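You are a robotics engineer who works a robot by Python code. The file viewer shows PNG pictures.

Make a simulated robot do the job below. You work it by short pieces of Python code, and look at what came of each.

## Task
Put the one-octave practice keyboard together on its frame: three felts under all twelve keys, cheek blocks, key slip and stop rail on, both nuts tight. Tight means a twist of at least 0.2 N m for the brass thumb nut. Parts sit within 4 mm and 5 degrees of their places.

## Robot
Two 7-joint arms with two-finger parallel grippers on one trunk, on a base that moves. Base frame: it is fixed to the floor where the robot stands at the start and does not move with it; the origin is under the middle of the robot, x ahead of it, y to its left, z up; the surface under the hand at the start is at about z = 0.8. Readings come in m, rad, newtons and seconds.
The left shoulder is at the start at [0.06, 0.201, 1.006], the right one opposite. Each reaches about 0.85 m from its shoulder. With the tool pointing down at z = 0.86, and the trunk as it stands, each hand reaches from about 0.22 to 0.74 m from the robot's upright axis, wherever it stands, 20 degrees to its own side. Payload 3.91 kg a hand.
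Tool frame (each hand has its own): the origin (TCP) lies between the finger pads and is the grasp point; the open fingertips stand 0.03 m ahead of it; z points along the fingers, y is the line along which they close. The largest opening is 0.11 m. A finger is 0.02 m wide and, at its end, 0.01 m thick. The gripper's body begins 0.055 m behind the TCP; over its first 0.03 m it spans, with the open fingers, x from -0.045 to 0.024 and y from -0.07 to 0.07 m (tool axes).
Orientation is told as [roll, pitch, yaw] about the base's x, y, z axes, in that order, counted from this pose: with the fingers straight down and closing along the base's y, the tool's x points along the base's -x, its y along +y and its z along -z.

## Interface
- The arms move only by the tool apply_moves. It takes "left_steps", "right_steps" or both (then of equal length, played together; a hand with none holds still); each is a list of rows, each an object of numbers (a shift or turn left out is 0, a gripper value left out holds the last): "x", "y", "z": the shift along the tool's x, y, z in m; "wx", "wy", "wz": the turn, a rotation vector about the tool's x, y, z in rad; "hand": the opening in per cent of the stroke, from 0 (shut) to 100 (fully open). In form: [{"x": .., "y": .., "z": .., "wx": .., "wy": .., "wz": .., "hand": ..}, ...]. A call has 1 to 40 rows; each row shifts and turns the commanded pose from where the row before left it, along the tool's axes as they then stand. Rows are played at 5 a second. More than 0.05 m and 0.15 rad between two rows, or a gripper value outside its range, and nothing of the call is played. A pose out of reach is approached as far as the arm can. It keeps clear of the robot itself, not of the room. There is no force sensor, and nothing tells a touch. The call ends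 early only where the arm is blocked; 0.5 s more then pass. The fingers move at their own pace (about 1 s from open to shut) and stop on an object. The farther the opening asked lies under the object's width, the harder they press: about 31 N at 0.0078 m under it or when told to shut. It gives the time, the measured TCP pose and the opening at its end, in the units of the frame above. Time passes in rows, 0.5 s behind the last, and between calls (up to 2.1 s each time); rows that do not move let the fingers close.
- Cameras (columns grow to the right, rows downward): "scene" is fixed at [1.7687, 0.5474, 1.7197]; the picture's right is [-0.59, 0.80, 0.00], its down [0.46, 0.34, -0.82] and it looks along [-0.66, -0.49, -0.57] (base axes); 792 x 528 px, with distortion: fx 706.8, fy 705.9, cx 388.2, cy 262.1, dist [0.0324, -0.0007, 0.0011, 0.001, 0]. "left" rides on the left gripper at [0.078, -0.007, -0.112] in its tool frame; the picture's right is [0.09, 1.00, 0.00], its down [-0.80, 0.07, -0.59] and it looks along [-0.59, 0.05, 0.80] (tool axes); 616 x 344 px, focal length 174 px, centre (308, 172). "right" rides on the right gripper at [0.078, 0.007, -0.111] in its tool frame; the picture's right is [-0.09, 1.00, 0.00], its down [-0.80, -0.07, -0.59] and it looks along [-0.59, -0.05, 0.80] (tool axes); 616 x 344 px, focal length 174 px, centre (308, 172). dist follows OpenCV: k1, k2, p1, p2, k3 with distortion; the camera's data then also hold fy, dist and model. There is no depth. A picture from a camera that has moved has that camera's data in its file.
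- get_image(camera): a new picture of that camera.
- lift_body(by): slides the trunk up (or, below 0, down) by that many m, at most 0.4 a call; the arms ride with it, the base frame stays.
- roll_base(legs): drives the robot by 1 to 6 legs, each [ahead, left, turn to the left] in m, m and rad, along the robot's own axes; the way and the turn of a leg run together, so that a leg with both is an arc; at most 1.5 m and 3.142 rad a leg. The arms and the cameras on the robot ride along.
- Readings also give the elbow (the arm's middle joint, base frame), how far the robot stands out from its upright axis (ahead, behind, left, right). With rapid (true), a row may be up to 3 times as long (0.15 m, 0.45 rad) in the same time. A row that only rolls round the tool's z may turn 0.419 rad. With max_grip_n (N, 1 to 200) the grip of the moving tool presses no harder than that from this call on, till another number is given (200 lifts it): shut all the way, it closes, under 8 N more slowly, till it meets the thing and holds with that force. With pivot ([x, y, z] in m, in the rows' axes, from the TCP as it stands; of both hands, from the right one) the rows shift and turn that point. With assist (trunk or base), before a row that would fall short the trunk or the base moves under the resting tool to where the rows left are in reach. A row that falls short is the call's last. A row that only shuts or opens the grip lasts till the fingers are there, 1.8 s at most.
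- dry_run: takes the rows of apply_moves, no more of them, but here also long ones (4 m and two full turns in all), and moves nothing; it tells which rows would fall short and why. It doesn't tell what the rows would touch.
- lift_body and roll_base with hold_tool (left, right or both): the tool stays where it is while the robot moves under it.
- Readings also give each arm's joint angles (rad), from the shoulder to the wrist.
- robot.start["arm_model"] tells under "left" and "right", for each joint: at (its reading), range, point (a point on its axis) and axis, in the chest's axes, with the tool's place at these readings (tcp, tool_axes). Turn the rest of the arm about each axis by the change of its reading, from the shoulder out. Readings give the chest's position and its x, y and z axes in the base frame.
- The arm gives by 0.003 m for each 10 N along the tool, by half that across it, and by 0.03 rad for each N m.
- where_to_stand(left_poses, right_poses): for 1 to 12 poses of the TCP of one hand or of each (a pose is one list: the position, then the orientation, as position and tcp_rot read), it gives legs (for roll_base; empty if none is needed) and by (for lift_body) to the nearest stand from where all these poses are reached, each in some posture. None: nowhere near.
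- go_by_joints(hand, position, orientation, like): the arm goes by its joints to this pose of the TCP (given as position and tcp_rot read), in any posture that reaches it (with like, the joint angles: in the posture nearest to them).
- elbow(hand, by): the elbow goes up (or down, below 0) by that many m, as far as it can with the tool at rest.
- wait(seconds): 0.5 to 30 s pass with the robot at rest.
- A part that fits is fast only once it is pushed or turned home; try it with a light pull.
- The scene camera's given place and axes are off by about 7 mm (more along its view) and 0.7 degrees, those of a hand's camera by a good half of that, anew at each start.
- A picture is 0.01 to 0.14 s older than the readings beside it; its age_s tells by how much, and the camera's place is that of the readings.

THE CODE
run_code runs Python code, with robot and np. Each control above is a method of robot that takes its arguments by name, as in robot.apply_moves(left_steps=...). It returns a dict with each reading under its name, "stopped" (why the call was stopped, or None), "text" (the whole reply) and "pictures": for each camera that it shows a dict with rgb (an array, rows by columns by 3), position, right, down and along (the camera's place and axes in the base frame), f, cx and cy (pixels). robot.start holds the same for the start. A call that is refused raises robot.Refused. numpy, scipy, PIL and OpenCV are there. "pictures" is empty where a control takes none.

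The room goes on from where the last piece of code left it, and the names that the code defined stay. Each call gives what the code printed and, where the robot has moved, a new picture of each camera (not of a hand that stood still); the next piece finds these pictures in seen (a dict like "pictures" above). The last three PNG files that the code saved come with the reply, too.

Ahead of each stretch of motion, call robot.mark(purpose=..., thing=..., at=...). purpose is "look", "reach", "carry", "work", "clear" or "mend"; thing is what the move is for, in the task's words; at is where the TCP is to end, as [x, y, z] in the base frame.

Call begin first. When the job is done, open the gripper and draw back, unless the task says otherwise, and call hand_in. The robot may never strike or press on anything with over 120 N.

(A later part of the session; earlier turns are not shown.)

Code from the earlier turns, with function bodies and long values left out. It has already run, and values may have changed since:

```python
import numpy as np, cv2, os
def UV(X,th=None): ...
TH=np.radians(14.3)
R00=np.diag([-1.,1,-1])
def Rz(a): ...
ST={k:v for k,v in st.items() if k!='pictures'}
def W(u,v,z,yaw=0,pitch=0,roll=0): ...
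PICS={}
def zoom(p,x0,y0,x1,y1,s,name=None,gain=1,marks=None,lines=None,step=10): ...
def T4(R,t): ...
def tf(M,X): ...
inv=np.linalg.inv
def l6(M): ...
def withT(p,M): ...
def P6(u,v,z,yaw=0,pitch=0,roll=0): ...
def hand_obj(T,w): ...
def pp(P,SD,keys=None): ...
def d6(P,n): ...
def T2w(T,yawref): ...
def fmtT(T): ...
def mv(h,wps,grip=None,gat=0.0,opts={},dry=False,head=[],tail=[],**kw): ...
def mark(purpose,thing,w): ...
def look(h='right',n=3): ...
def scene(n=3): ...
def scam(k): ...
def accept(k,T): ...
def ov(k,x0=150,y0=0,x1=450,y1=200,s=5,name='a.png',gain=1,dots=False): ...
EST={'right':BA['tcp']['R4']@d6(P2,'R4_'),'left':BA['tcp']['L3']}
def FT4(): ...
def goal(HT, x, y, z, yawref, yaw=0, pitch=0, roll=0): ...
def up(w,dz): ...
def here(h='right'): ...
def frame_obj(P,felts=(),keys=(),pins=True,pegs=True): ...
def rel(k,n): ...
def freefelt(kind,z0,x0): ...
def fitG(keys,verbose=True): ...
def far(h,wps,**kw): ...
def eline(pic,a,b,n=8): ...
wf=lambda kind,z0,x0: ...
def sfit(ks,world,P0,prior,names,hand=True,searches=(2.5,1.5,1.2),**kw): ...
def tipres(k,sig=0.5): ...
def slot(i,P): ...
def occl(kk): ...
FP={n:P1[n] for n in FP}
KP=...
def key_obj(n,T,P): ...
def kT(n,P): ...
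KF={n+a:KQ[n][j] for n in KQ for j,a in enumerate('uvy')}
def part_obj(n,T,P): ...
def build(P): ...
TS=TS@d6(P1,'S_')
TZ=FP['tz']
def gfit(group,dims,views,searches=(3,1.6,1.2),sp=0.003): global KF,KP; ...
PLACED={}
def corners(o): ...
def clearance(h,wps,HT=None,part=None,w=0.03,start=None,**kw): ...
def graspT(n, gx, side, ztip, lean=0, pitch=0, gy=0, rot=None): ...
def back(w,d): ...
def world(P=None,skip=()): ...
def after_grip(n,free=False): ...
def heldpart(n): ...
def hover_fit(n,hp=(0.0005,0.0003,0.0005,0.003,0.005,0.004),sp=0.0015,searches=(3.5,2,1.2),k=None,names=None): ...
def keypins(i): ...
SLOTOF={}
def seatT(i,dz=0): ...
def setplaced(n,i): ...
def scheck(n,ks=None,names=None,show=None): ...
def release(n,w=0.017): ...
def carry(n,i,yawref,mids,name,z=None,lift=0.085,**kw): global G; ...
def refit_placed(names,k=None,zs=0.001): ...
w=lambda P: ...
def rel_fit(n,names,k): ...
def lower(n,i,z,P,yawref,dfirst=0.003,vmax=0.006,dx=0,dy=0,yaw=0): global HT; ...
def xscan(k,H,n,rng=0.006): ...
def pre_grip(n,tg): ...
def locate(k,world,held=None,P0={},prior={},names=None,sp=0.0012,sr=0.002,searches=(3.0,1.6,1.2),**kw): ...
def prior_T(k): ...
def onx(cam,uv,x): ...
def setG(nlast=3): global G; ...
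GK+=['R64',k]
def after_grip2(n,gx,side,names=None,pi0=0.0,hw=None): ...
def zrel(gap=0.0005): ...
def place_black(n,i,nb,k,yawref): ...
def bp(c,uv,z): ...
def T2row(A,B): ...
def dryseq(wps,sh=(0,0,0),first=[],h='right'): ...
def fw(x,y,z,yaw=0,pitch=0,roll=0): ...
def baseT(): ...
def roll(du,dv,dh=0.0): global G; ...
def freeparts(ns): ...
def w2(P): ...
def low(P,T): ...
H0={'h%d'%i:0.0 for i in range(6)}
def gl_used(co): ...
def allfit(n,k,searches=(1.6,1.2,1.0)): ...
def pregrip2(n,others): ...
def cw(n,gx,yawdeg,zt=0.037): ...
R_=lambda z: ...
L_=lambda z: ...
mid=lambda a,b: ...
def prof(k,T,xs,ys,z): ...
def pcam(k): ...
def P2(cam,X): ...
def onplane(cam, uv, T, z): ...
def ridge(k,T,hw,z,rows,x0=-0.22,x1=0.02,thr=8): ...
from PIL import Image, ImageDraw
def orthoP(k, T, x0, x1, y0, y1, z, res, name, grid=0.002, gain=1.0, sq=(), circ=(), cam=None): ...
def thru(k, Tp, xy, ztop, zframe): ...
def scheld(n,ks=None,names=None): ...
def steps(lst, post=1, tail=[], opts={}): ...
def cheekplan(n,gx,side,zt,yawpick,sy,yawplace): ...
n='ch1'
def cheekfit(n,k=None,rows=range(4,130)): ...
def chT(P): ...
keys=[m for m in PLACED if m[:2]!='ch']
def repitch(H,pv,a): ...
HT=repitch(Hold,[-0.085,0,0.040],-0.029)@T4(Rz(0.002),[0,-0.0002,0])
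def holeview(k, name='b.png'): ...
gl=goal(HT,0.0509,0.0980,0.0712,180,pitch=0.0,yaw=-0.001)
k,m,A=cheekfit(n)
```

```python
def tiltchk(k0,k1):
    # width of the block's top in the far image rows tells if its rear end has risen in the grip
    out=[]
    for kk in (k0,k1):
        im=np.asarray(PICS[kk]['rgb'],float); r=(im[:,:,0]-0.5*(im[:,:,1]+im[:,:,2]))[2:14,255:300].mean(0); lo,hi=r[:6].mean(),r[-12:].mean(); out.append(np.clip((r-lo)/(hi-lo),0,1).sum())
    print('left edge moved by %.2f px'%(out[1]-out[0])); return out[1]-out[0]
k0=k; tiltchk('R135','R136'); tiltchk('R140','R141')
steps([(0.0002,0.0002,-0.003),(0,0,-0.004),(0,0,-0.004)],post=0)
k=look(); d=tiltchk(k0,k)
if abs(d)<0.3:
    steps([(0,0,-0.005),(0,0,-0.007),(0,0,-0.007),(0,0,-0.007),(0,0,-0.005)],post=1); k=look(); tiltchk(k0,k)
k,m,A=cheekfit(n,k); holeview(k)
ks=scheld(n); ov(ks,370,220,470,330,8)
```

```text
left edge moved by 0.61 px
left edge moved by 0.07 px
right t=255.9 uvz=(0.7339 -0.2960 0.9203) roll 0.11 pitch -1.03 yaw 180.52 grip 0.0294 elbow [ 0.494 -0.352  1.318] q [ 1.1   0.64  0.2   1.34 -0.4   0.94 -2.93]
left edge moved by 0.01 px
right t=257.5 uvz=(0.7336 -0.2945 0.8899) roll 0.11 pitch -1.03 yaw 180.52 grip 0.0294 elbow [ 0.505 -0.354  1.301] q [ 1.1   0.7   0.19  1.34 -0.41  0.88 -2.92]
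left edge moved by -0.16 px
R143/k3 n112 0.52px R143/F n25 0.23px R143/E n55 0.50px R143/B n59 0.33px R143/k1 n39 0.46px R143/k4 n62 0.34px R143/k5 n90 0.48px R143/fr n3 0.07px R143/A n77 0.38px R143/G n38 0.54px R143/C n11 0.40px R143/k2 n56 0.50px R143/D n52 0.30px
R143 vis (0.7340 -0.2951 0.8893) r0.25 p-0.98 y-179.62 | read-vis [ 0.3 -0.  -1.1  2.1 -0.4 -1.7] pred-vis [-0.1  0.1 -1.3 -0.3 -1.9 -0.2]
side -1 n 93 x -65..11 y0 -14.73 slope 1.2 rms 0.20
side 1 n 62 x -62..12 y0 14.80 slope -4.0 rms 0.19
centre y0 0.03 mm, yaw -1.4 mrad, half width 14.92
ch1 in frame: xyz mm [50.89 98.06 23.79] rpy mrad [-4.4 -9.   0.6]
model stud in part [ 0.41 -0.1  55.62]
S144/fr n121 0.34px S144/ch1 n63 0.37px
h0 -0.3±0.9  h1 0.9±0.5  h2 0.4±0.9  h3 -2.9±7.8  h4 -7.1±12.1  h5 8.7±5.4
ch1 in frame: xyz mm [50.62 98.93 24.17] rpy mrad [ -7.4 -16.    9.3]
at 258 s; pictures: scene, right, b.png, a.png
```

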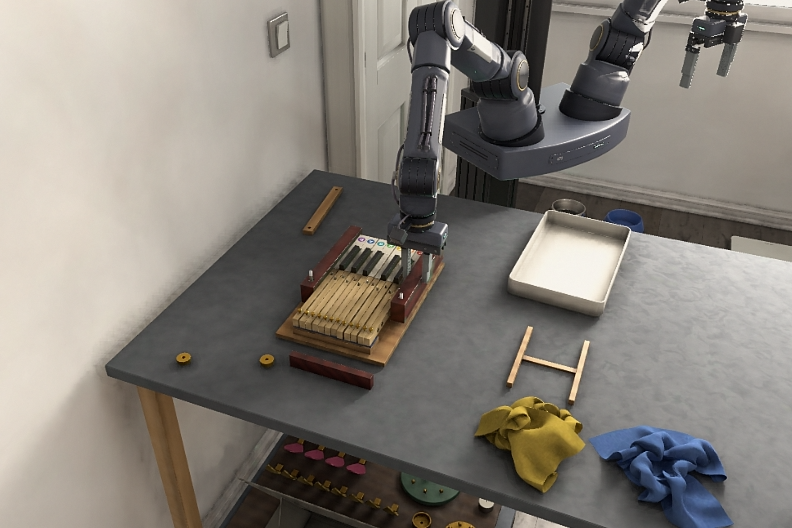

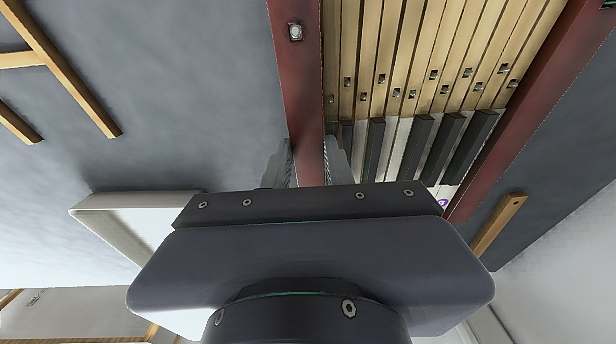

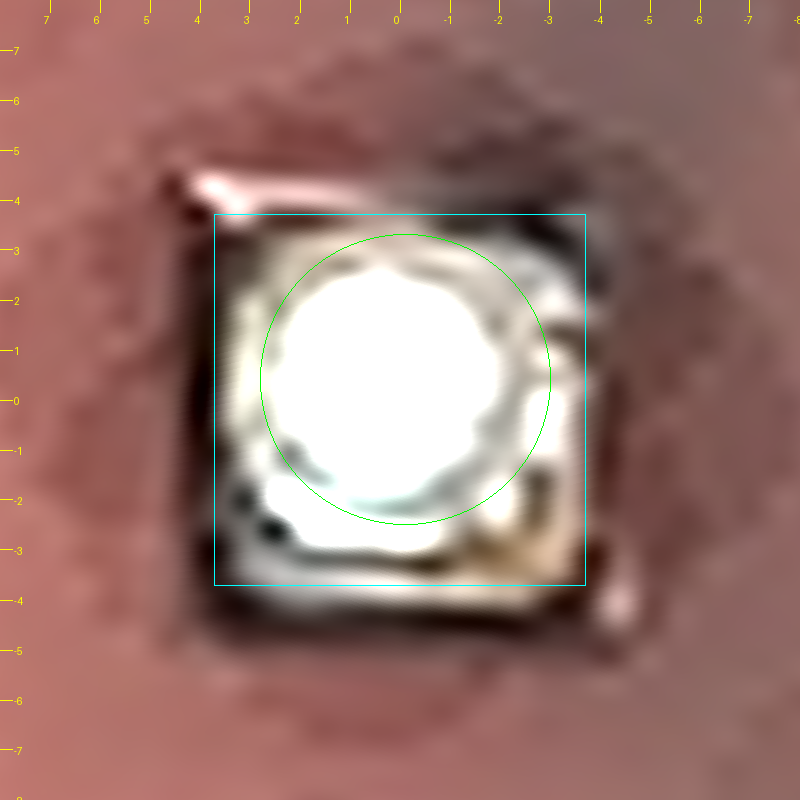

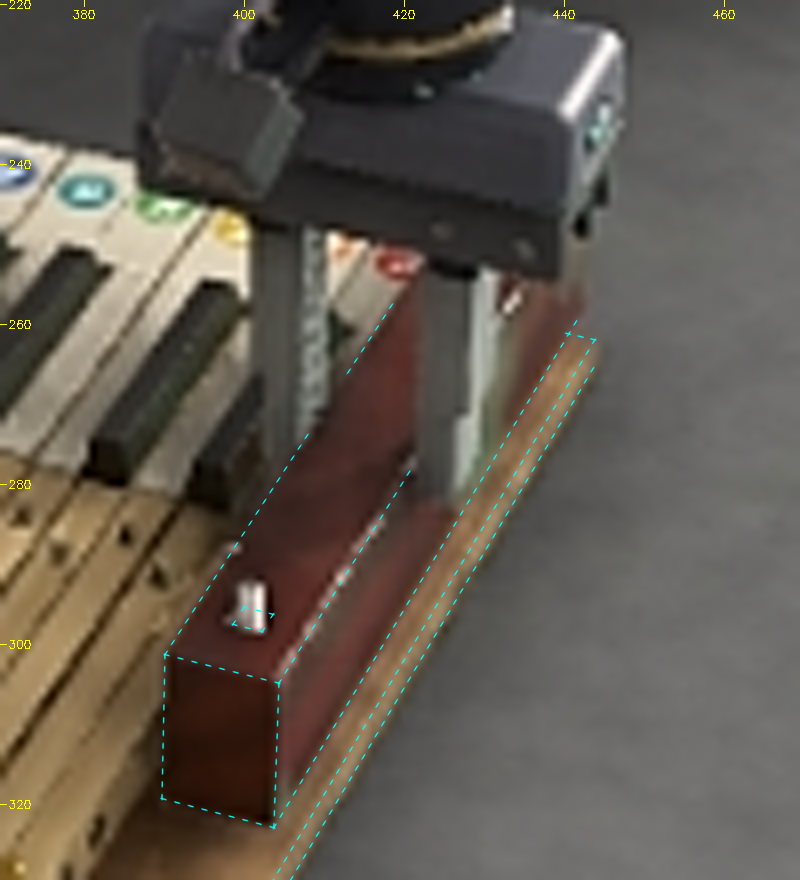

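```python
T0=EST['right']@HT; pr={'h0':0.0005,'h1':0.001,'h2':0.0007,'h3':0.003,'h4':0.003,'h5':0.01}
P,SD=sfit(ks,lambda P:{**world(skip=[n]),n:part_obj(n,T0@d6(P,'h'),KP)},dict(H0),pr,['fr',n]); pp(P,SD,list(pr)); rel(ks,n)
orthoP(k,FT4(),-0.09,0.07,0.055,0.12,0.0684,0.00014,'a.png',gain=1.5,grid=0.005,sq=[(0.0,0.0981,0.4,0.0294)])
orthoP(k,FT4(),-0.09,0.07,0.055,0.12,0.0465,0.00014,'b.png',gain=1.3,grid=0.005,sq=[(0.0,slot(0,FP),0.4,0.012),(0.0,slot(1,FP),0.4,0.012)])
I=Image.new('RGB',(940,1143)); I.paste(Image.open('a.png'),(0,0)); I.paste(Image.open('b.png'),(472,0)); I.save('a.png'); import os; os.remove('b.png')
```

```text
S144/fr n121 0.34px S144/ch1 n65 0.35px
h0 -0.2±0.4  h1 1.1±0.3  h2 0.3±0.5  h3 -0.6±2.9  h4 -0.7±2.9  h5 7.4±3.1
ch1 in frame: xyz mm [50.67 99.14 24.09] rpy mrad [-5.1 -9.6  8. ]
at 258 s; pictures: a.png
```

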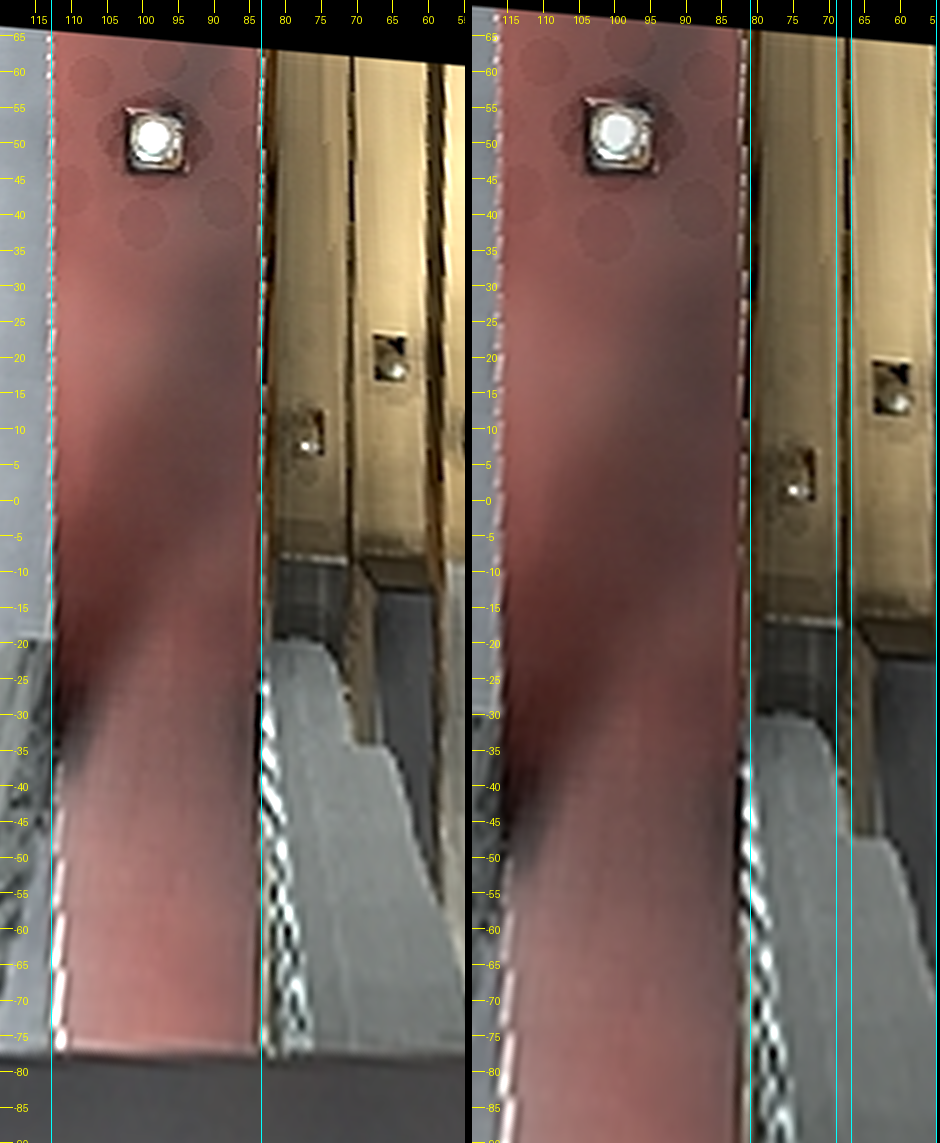

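```python
k0=k
steps([(0,0.0003,-0.001,-0.003),(0,0,-0.002),(0,0,-0.003),(0,0,-0.0026)],post=1); k=look(); tiltchk(k0,k)
k,m,A=cheekfit(n,k)
ks=scheld(n); ov(ks,370,220,470,330,8)
```

```text
right t=258.7 uvz=(0.7342 -0.2948 0.8811) roll 0.17 pitch -0.86 yaw 180.57 grip 0.0294 elbow [ 0.508 -0.35   1.296] q [ 1.11  0.71  0.18  1.34 -0.42  0.86 -2.92]
left edge moved by -0.16 px
R145/k3 n95 0.47px R145/F n26 0.32px R145/E n56 0.49px R145/B n57 0.22px R145/k1 n34 0.53px R145/k4 n61 0.33px R145/k5 n89 0.49px R145/fr n1 0.45px R145/A n70 0.33px R145/G n18 0.50px R145/C n11 0.53px R145/k2 n53 0.60px R145/D n56 0.28px
R145 vis (0.7334 -0.2949 0.8818) r0.26 p-0.70 y-179.56 | read-vis [ 1.6  0.  -0.7  3.  -2.6 -1.5] pred-vis [ 0.6 -0.2  1.1  0.3 -4.8  4. ]
side -1 n 89 x -65..11 y0 -14.70 slope 0.9 rms 0.20
side 1 n 75 x -63..13 y0 14.74 slope -5.7 rms 0.18
centre y0 0.02 mm, yaw -2.4 mrad, half width 14.92
ch1 in frame: xyz mm [50.64 98.24 16.73] rpy mrad [ -4.7 -13.7   1.6]
S146/fr n121 0.34px S146/ch1 n42 0.48px
h0 -0.2±0.9  h1 0.7±0.5  h2 0.0±0.9  h3 2.7±8.8  h4 -6.4±12.3  h5 9.6±6.2
ch1 in frame: xyz mm [50.49 98.97 16.75] rpy mrad [ -2.2 -20.1  11.3]
at 259 s; pictures: scene, right, a.png
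```

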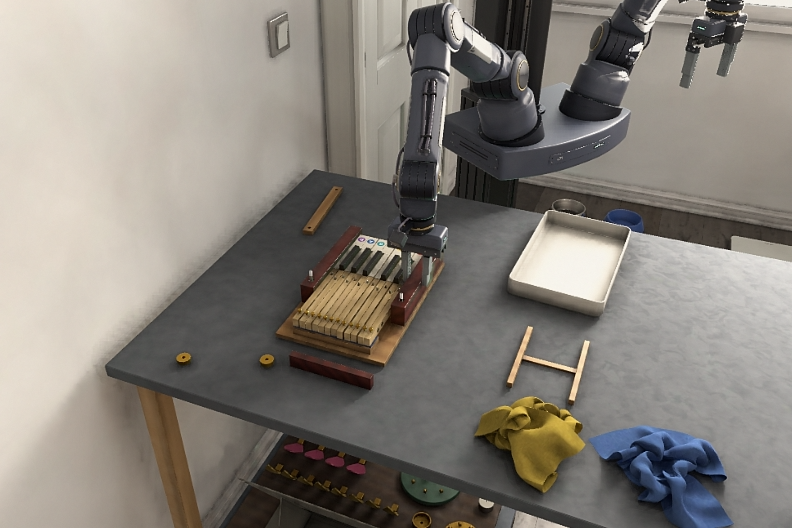

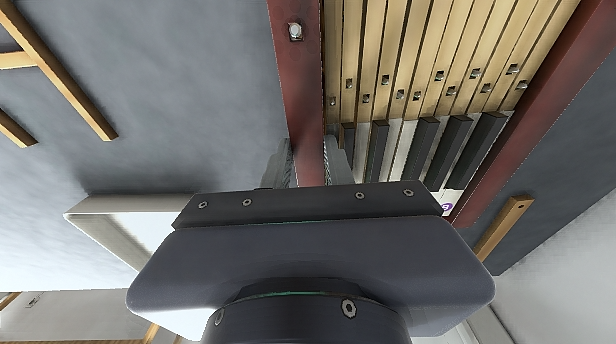

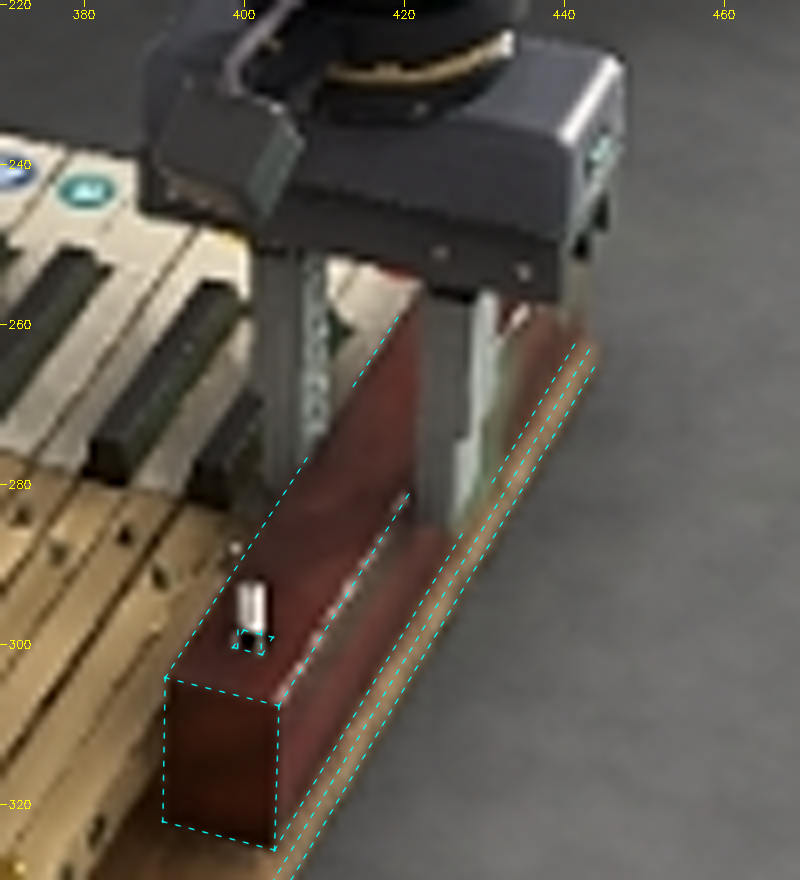

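```python
steps([(0,0,-0.0014)],post=0)
release('cheek block (left)',0.0345)
PLACED[n]=FT4()@T4(np.eye(3),[FP['sx'],FP['sy']-0.0003,FP['bt']])
k=look(); P,SD,T=locate(k,lambda P:world(),names=['fr']+keys,sp=0.002,searches=(3,2,1.2),verbose=False); accept(k,T); GK.append(k)
m=ridge(k,PLACED[n],KP['cw'],KP['ch'],range(4,130))
ks=scheck(n); ov(ks,370,220,470,335,8)
```

```text
right t=259.4 uvz=(0.7337 -0.2955 0.8792) roll 0.00 pitch -1.20 yaw 180.29 grip 0.0294 elbow [ 0.512 -0.35   1.295] q [ 1.11  0.72  0.18  1.33 -0.42  0.86 -2.92]
right t=260.4 uvz=(0.7323 -0.2945 0.8812) roll 0.11 pitch -1.20 yaw 180.23 grip 0.0343 elbow [ 0.512 -0.35   1.295] q [ 1.11  0.72  0.18  1.33 -0.42  0.87 -2.92]
R147 vis (0.7327 -0.2953 0.8800) r0.26 p-1.13 y-179.82 | read-vis [-0.  -0.3 -1.1  2.3 -1.8 -0.7] pred-vis [ 0.8 -0.3 -0.4 -0.2  7.5 -4.5]
side -1 n 76 x -63..10 y0 -15.41 slope -4.1 rms 0.22
side 1 n 63 x -56..12 y0 14.26 slope -6.6 rms 0.19
centre y0 -0.58 mm, yaw -5.4 mrad, half width 14.91
S148/fr n123 0.36px S148/ch1 n45 0.32px
x -0.2±1.2  y 0.2±0.5  z -0.2±1.1  ro 28.9±11.9  pi -20.6±11.3  ya 5.9±4.7
at 260 s; pictures: scene, right, a.png
```

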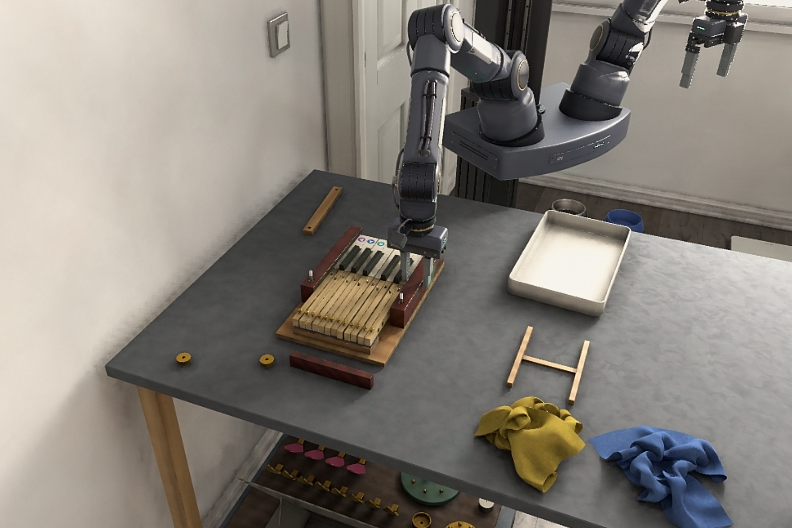

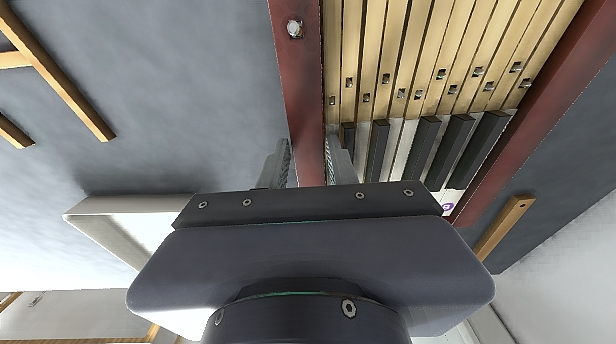

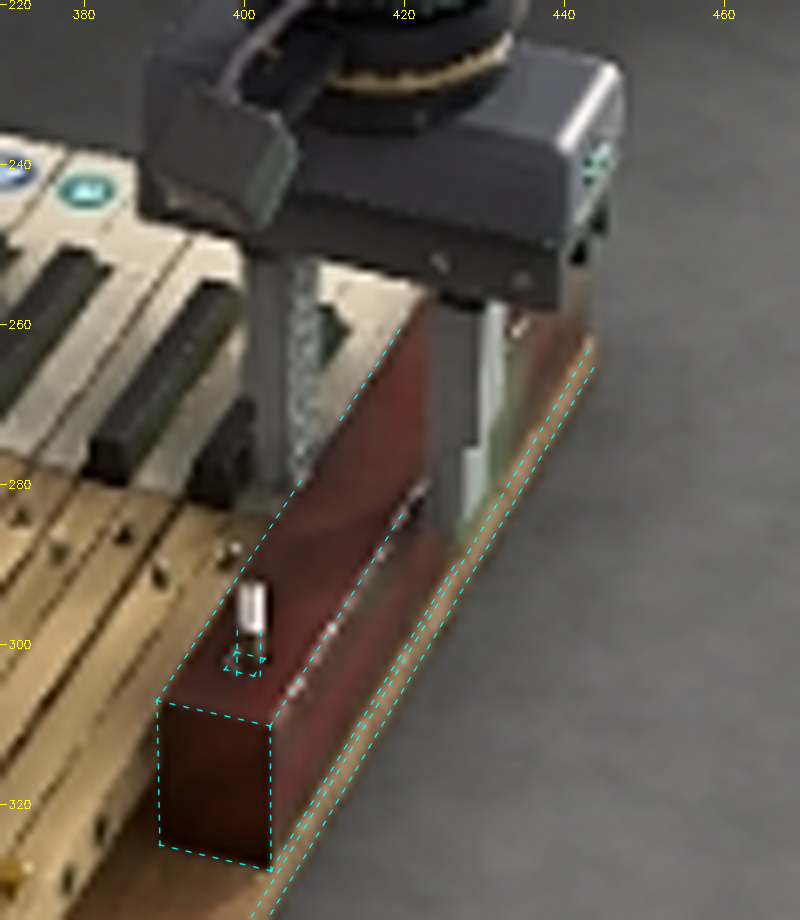

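```python
PLACED['ch1']=FT4()@T4(Rz(-0.002),[FP['sx'],FP['sy']-0.0007,FP['bt']])
t=up(here(),0.075); mark('clear','cheek block (left)',t); mv('right',[t],post=0)
x,y,h_=ST['robot x, y, heading']; d=UV(np.array([0.2917-x,-0.2209-y,0.0])); print(d)
mark('reach','key slip',W(1.0,-0.383,0.853)); r=roll(d[0]-0.002,d[1],1.226-h_)
ks=scheck('ch1'); scheck('ch2',ks); zoom(PICS[ks],270,210,460,400,6,'b.png')
```

```text
right t=261.6 uvz=(0.7333 -0.2948 0.9548) roll 0.06 pitch -1.26 yaw 180.40 grip 0.0343 elbow [ 0.481 -0.35   1.334] q [ 1.1   0.58  0.22  1.33 -0.38  1.01 -2.94]
[ 0.20146986 -0.06992957  0.        ]
leg [ 0.0535 -0.2045 -0.003 ]
None None [0.2855, -0.2238, 1.232] wanted [ 0.2898 -0.2214  1.226 ]
right t=263.6 uvz=(0.9349 -0.3656 0.9547) roll 0.00 pitch -1.32 yaw 180.29 grip 0.0343 elbow [ 0.683 -0.422  1.332] q [ 1.1   0.58  0.22  1.33 -0.38  1.01 -2.93]
S149/fr n121 0.35px S149/ch1 n74 0.32px
x 0.5±1.1  y 0.1±0.5  z 1.3±1.0  ro -17.7±10.7  pi -2.1±3.8  ya -0.8±2.0
S149/fr n124 0.36px S149/ch2 n23 0.48px
x 0.4±1.0  y -0.1±0.5  z 0.0±1.1  ro -5.2±12.4  pi -22.2±16.1  ya -1.4±5.8
at 264 s; pictures: scene, right, left, b.png
```

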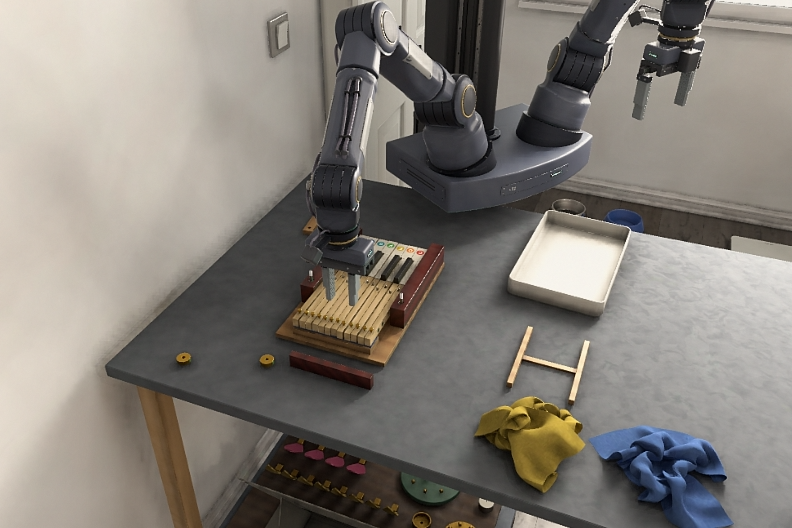

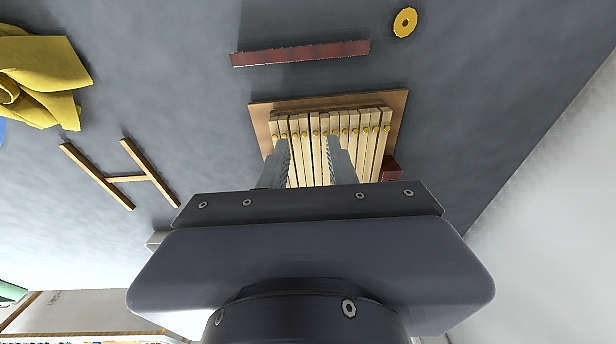

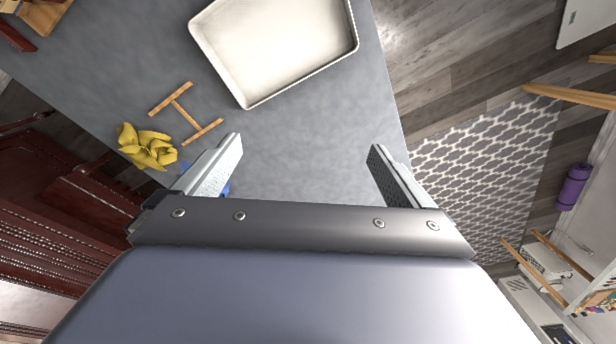

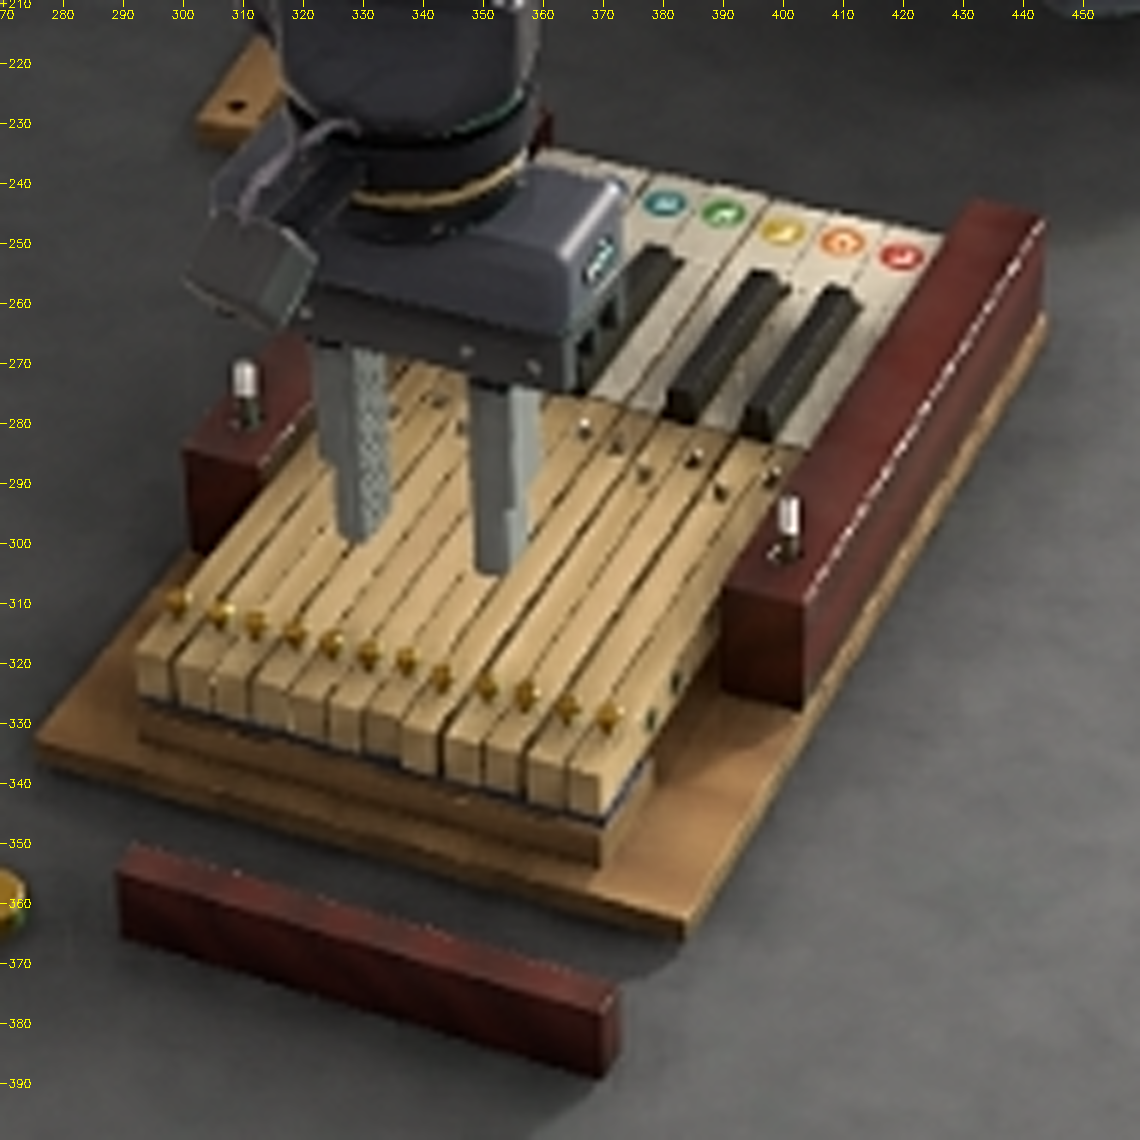

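```python
k=look(); P,SD,T=locate(k,lambda P:world(),names=['fr']+keys,sp=0.002,searches=(4,2,1.2)); accept(k,T); GK.append(k); kslip=k
Ts=kT('slip',KF)
orthoP(k,Ts@T4(Rz(0),[0,0,0]),-0.02,0.02,-0.095,0.095,KP['sh'],0.00013,'a.png',gain=1.8,grid=0.005,sq=[(0,0,2*KP['sw'],2*KP['sl'])])
orthoP(k,P6(1.019,-0.483,TZ,0),-0.022,0.022,-0.022,0.022,0.012,0.00005,'b.png',gain=1.0,grid=0.002,circ=[(0,0,0.014)])
zoom(PICS[ks],165,340,285,378,12,'c.png')
```

```text
R150/k3 n6 0.41px R150/F n43 0.62px R150/E n25 0.68px R150/B n32 0.45px R150/k1 n7 0.81px R150/k4 n12 0.20px R150/k5 n38 0.25px R150/fr n84 0.48px R150/A n6 0.47px R150/G n6 0.28px R150/C n18 0.51px R150/k2 n5 0.42px R150/D n26 0.37px
R150 vis (0.9329 -0.3651 0.9538) r0.11 p-1.29 y-179.80 | read-vis [ 1.8  1.  -0.8  1.1 -0.3 -0.7] pred-vis [-5.3 -0.8 -1.1 -2.6  2.7 -2.6]
at 264 s; pictures: a.png, b.png, c.png
```

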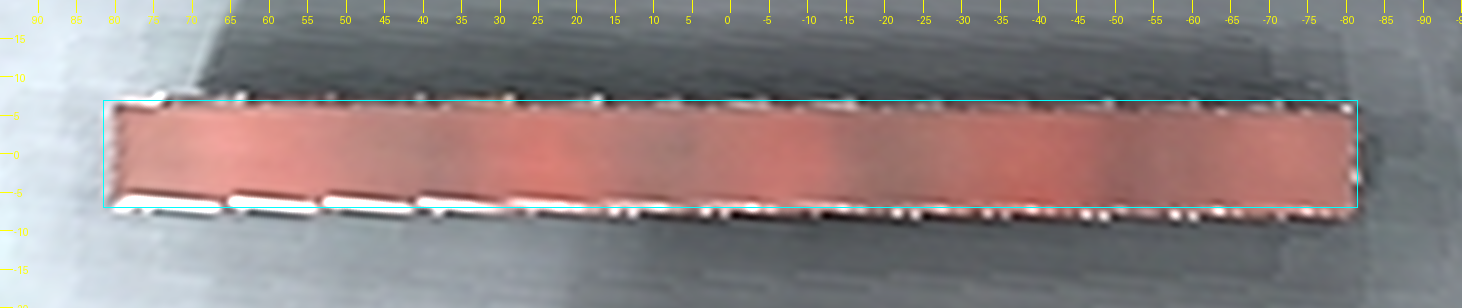

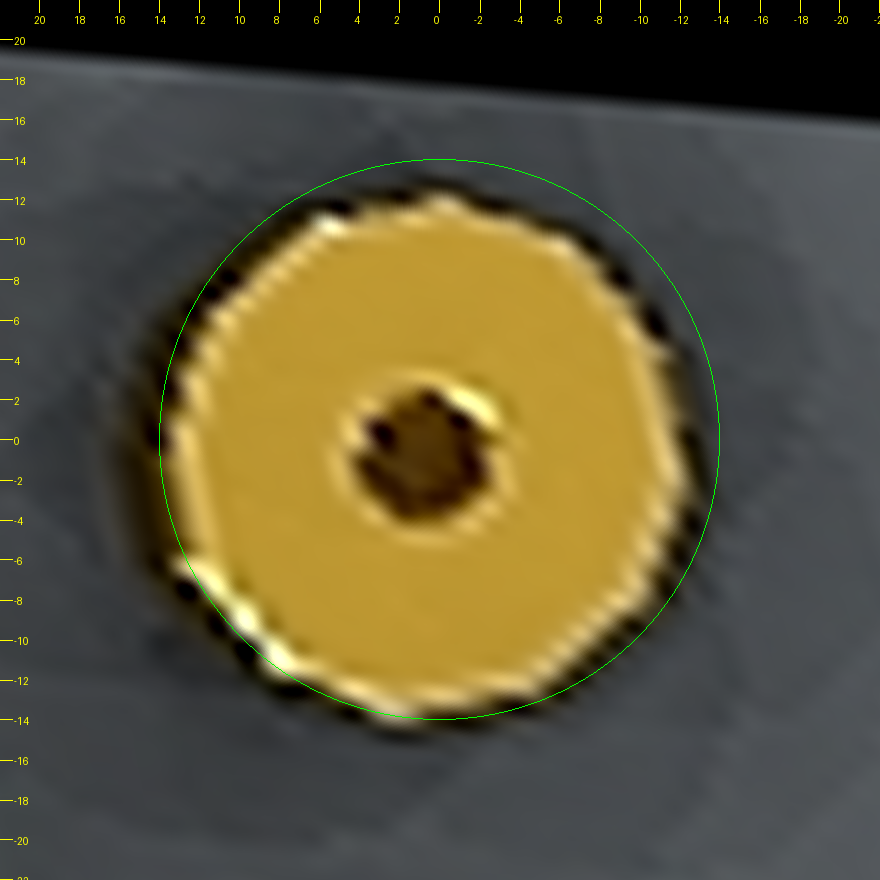

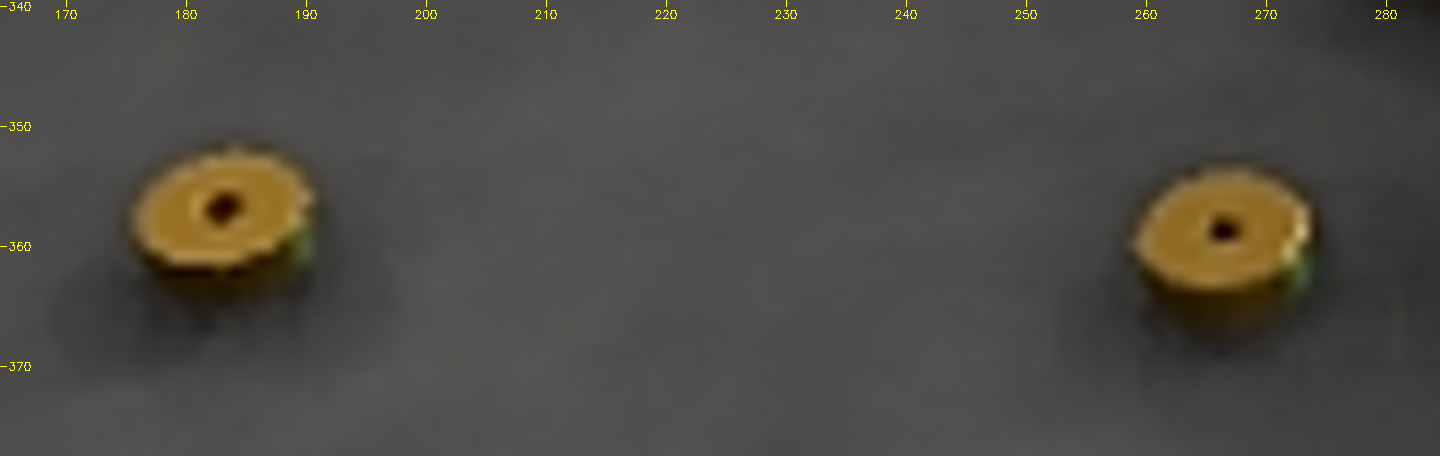

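```python
def profile(k,T,axis,a0,a1,b0,b1,z,res=0.0001,ch=None):
    # mean profile along one axis (0: x, 1: y) over a band of the other, on the plane z
    if axis==0: o=orthoP(k,T,a0,a1,b0,b1,z,res,None).mean(1); t=np.arange(a1,a0,-res)
    else: o=orthoP(k,T,b0,b1,a0,a1,z,res,None).mean(0); t=np.arange(a1,a0,-res)
    return t,o
def redge(k,T,axis,c,b0,b1,z,rng=0.004):
    # place where the redness falls to half
    t,o=profile(k,T,axis,c-rng,c+rng,b0,b1,z); r=(o[:,0]-0.5*(o[:,1]+o[:,2]))/o.sum(1); a,b=r[:10].mean(),r[-10:].mean(); f=np.clip((r-a)/(b-a),0,1)
    e=t[0]-(1-f).sum()*abs(t[1]-t[0])+abs(t[1]-t[0])/2; g_=o[:,1]+o[:,2]; hp=g_-0.5*(np.roll(g_,12)+np.roll(g_,-12)); hp[:12]=hp[-12:]=-99
    return round(e*1000,2),round(t[hp.argmax()]*1000,2),round(hp.max(),0)
for s in (1,-1): print('end',s,redge(k,Ts,1,s*0.081,-0.004,0.004,KP['sh']))
for y in (0.06,0,-0.06): print('y',y,[redge(k,Ts,0,s*0.007,y-0.015,y+0.015,KP['sh']) for s in (1,-1)])
ims=[]
for kk in ('R86','R100','R119'):
    for s in (1,-1):
        orthoP(kk,FT4(),FP['sdx']-0.011,FP['sdx']+0.011,s*FP['sdy']-0.011,s*FP['sdy']+0.011,FP['sdz'],0.00005,'t.png',gain=1.6,sq=[(FP['sdx'],s*FP['sdy'],0.006,0.006)]); ims.append(Image.open('t.png').copy())
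I=Image.new('RGB',(440*3,880))
for i,im in enumerate(ims): I.paste(im,((i//2)*440,(i%2)*440))
os.remove('t.png'); I.save('a.png')
```

```text
end 1 (np.float64(80.47), np.float64(81.0), np.float32(30.0))
end -1 (np.float64(-81.18), np.float64(-80.9), np.float32(30.0))
y 0.06 [(np.float64(6.84), np.float64(5.5), np.float32(20.0)), (np.float64(-6.22), np.float64(-6.6), np.float32(297.0))]
y 0 [(np.float64(6.44), np.float64(6.3), np.float32(36.0)), (np.float64(-7.46), np.float64(-6.9), np.float32(121.0))]
y -0.06 [(np.float64(6.1), np.float64(5.9), np.float32(15.0)), (np.float64(-7.95), np.float64(-7.4), np.float32(64.0))]
at 264 s; pictures: a.png
```

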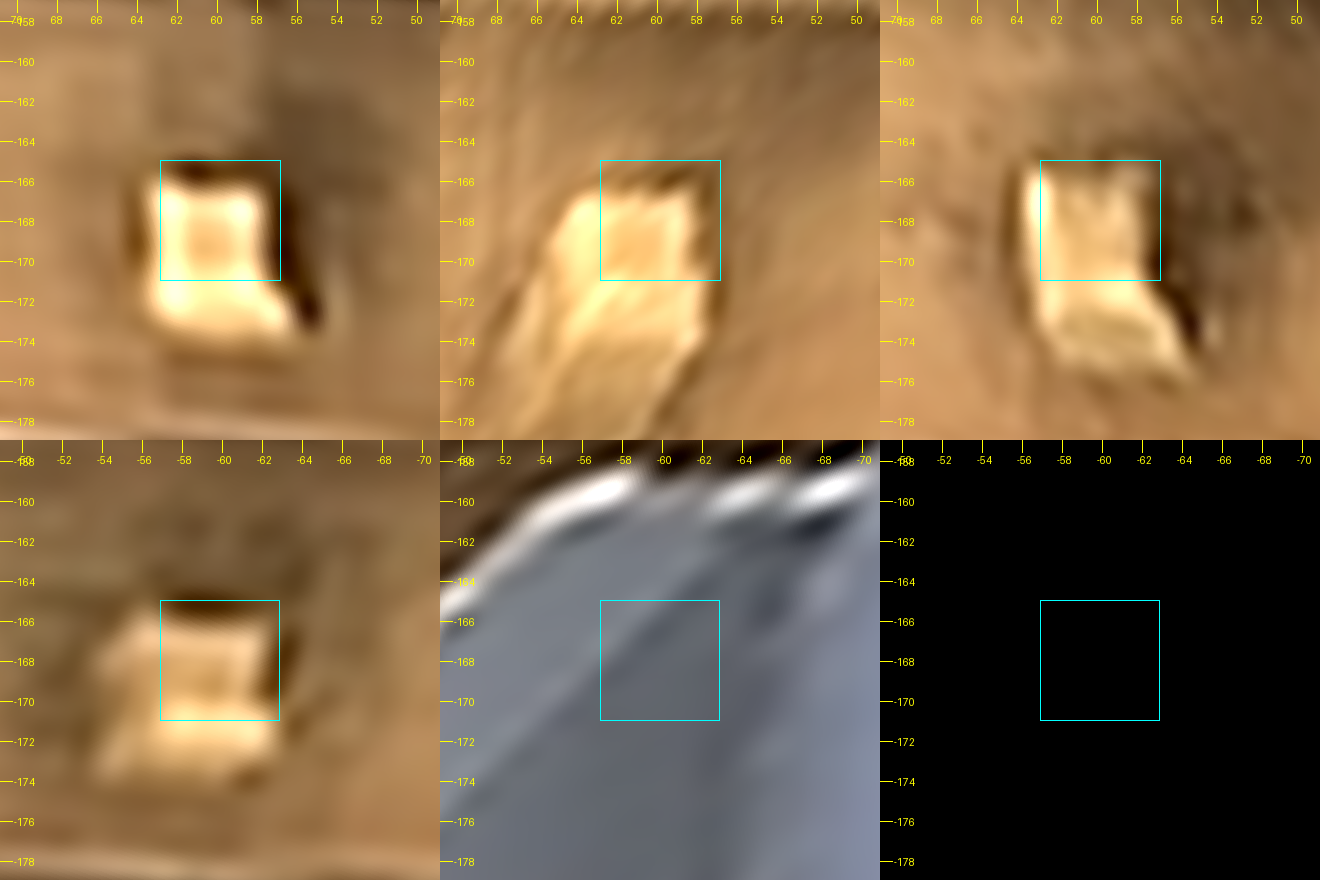

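```python
KP['sl']=0.0810; KP['sw']=0.0069
Ts=Ts@T4(Rz(-0.010),[-0.0005,-0.0001,0]); q=UV(Ts[:3,3]); KF.update(slipu=q[0],slipv=q[1],slipy=KF['slipy']-0.010)
def slipT(gy,ztip): return kT('slip',KF)@T4(Rz(np.pi/2)@R00,[0,gy,ztip+0.03])
n='slip'; GY=-0.024; tg=slipT(GY,KP['sh']-0.0038); tgw=T2w(tg,TH+np.pi/2); print(fmtT(tg))
setG(1)
wps=[W(0.985,-0.38,0.935,115),up(tgw,0.05),up(tgw,0.022)]
far('right',wps+[tgw],dry=True)
mark('reach','key slip',tgw); far('right',wps,grip=0.03,gat=0.2,post=2)
k=look(); w_,P0,pr=freeparts(['slip'])
P,SD,T=locate(k,w_,P0=P0,prior=pr,names=['slip','fr'],sp=0.002,searches=(4,2,1.2)); pp(P,SD,list(pr)); accept(k,T); GK.append(k)
ov(k,60,0,560,240,3)
Ts=kT('slip',P)
orthoP(k,Ts,-0.015,0.015,-0.09,0.05,KP['sh'],0.0001,'b.png',gain=1.8,grid=0.005,sq=[(0,0,2*KP['sw'],2*KP['sl'])])
```

```text
(1.0000 -0.3839 0.8533) r0.00 p0.00 y89.68
15 every row is in reach
right t=267.1 uvz=(1.0006 -0.3837 0.8770) roll -0.11 pitch -0.40 yaw 89.12 grip 0.0304 elbow [ 0.737 -0.389  1.251] q [ 0.99  0.88 -0.09  0.97 -0.12  1.   -1.56]
R151/fr n146 0.28px R151/slip n118 0.36px
slipu 999.8±0.3  slipv -359.5±0.2  slipy -0.3±3.0
R151 vis (0.9993 -0.3829 0.8743) r-0.10 p-0.30 y89.21 | read-vis [ 0.9 -1.1 -2.9  0.3 -1.6  1.3] pred-vis [ 1.  -0.7 -1.  -1.7  5.3 -8.3]
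at 267 s; pictures: scene, right, a.png, b.png
```

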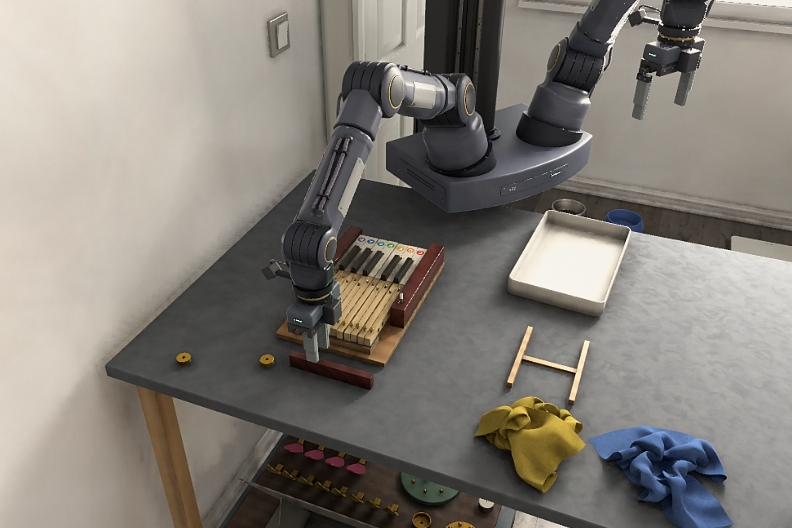

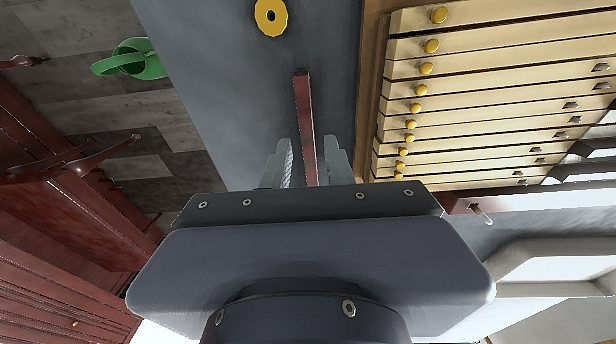

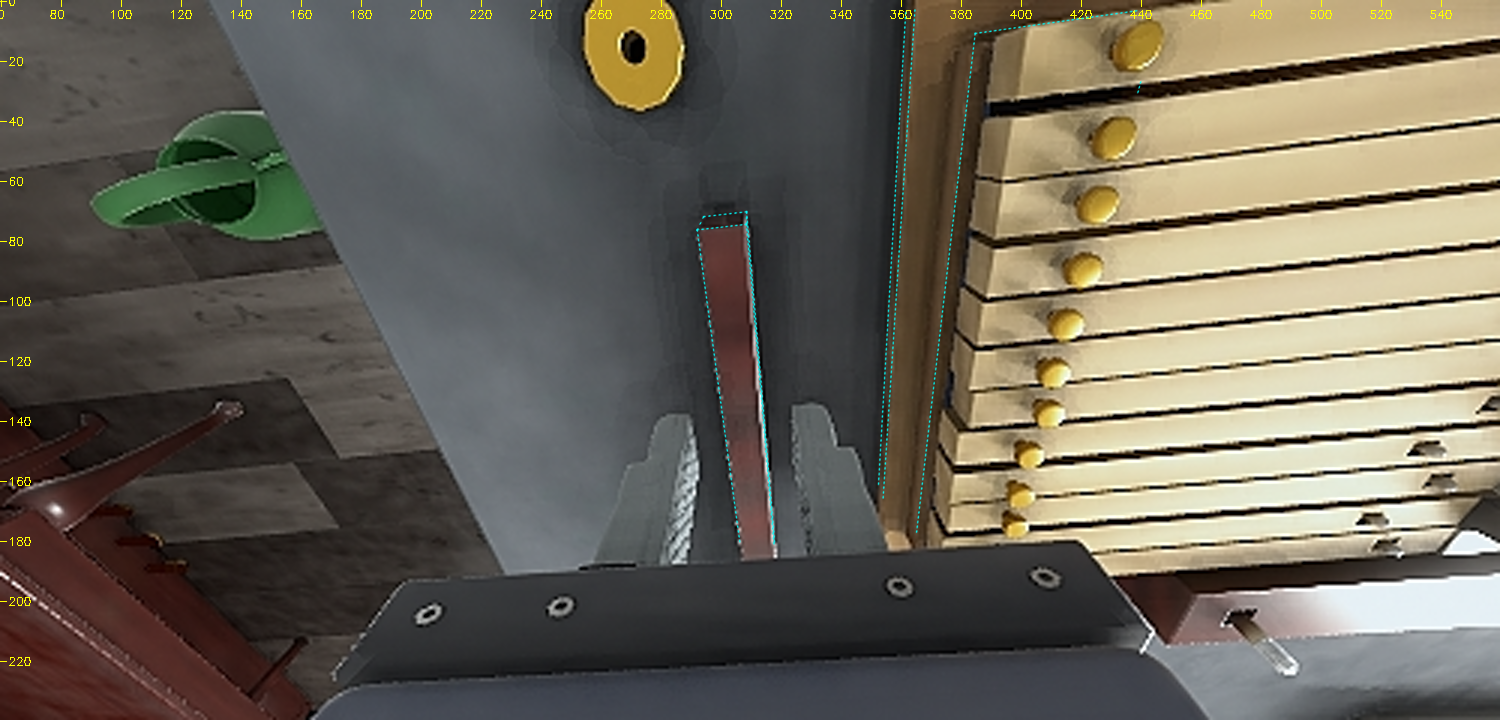

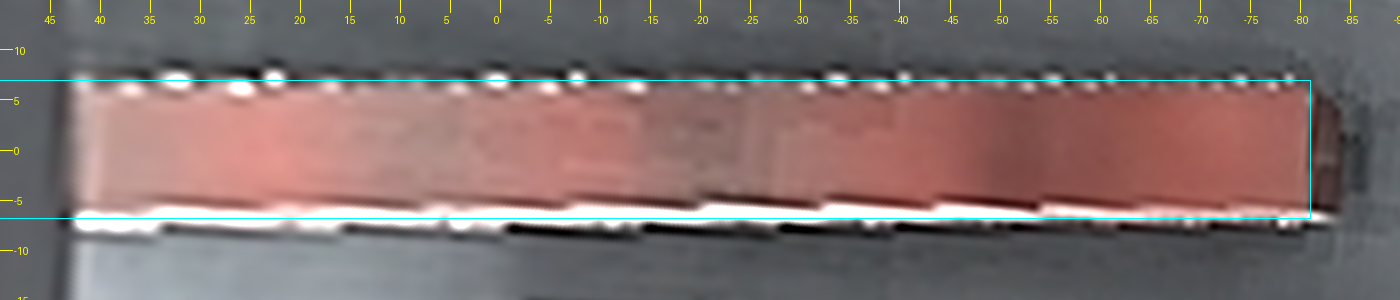

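```python
def keyfree(k,extra_w=None,P0={},pr={},names=[],held=None,searches=(2.5,1.6,1.2),sp=0.002,upd_=True):
    ns=[m for m in PLACED if m in SLOTOF]
    def w2(P):
        o=world(skip=ns); o.update({m:part_obj(m,seatT(SLOTOF[m])@d6(P,m+'_'),KP) for m in ns})
        if extra_w: o.update(extra_w(P))
        return o
    pr=dict(pr); Q=dict(P0)
    for m in ns:
        pr.update({m+'_0':0.0012,m+'_1':0.0006,m+'_2':0.0002,m+'_5':0.005}); d=l6(inv(seatT(SLOTOF[m]))@PLACED[m]); Q.update({m+'_%d'%i:d[i] for i in (0,1,5)}); Q[m+'_2']=0.0
    P,SD,T=locate(k,w2,held=held,P0=Q,prior=pr,names=['fr']+ns+list(names),searches=searches,step=2.5,sp=sp); accept(k,T)
    if upd_:
        for m in ns: PLACED[m]=seatT(SLOTOF[m])@d6(P,m+'_')
    return P,SD,T
w_,P0,pr=freeparts(['slip'])
P,SD,T=keyfree(k,lambda P:{'slip':part_obj('slip',kT('slip',P),KP)},P0,pr,['slip','ch1'],upd_=False); pp(P,SD,list(pr)+['c%d'%i for i in range(6)])
print('read',fmtT(PICS[k]['read']))
ks=scene()
def shand(ks,T,w,name='b.png',box=(285,320,345,385)):
    cam=withT(PICS[ks],TS); o={**world(),'hand':hand_obj(T,w)}
    pts=[P2(cam,tf(T,[[x,s*(w/2+dy),0.03] for x,dy in ((-0.01,0),(0.01,0),(0.01,0.01),(-0.01,0.01),(-0.01,0))])) for s in (1,-1)]
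    x0,y0,x1,y1=box; s=14; I=Image.fromarray(np.asarray(PICS[ks]['rgb'],np.uint8)).crop(box).resize(((x1-x0)*s,(y1-y0)*s),Image.BICUBIC); d=ImageDraw.Draw(I)
    for p_ in pts: d.line([((u+0.5-x0)*s,(v+0.5-y0)*s) for u,v in p_],fill='cyan')
    I.save(name)
shand(ks,T,PICS[k]['w'])
```

```text
R151/k3 n126 0.35px R151/ch1 n88 0.60px R151/F n37 0.28px R151/E n71 0.27px R151/B n108 0.21px R151/slip n142 0.38px R151/k1 n18 0.26px R151/k4 n66 0.46px R151/k5 n109 0.37px R151/fr n173 0.36px R151/A n83 0.18px R151/G n52 0.38px R151/C n50 0.33px R151/k2 n25 0.28px R151/D n106 0.44px
R151 vis (0.9995 -0.3828 0.8738) r0.34 p-0.27 y89.49 | read-vis [ 1.1 -0.8 -3.5  8.  -2.2  6.2] pred-vis [ 1.1 -0.5 -1.6  5.9  4.6 -3.4]
slipu 999.5±0.2  slipv -359.5±0.2  slipy 2.8±2.8  c0 -1.1±0.1  c1 0.8±0.1  c2 3.0±0.3  c3 -7.4±1.1  c4 0.5±1.4  c5 -3.8±0.8
read (1.0004 -0.3839 0.8772) r-0.11 p-0.39 y89.13
at 267 s; pictures: b.png
```

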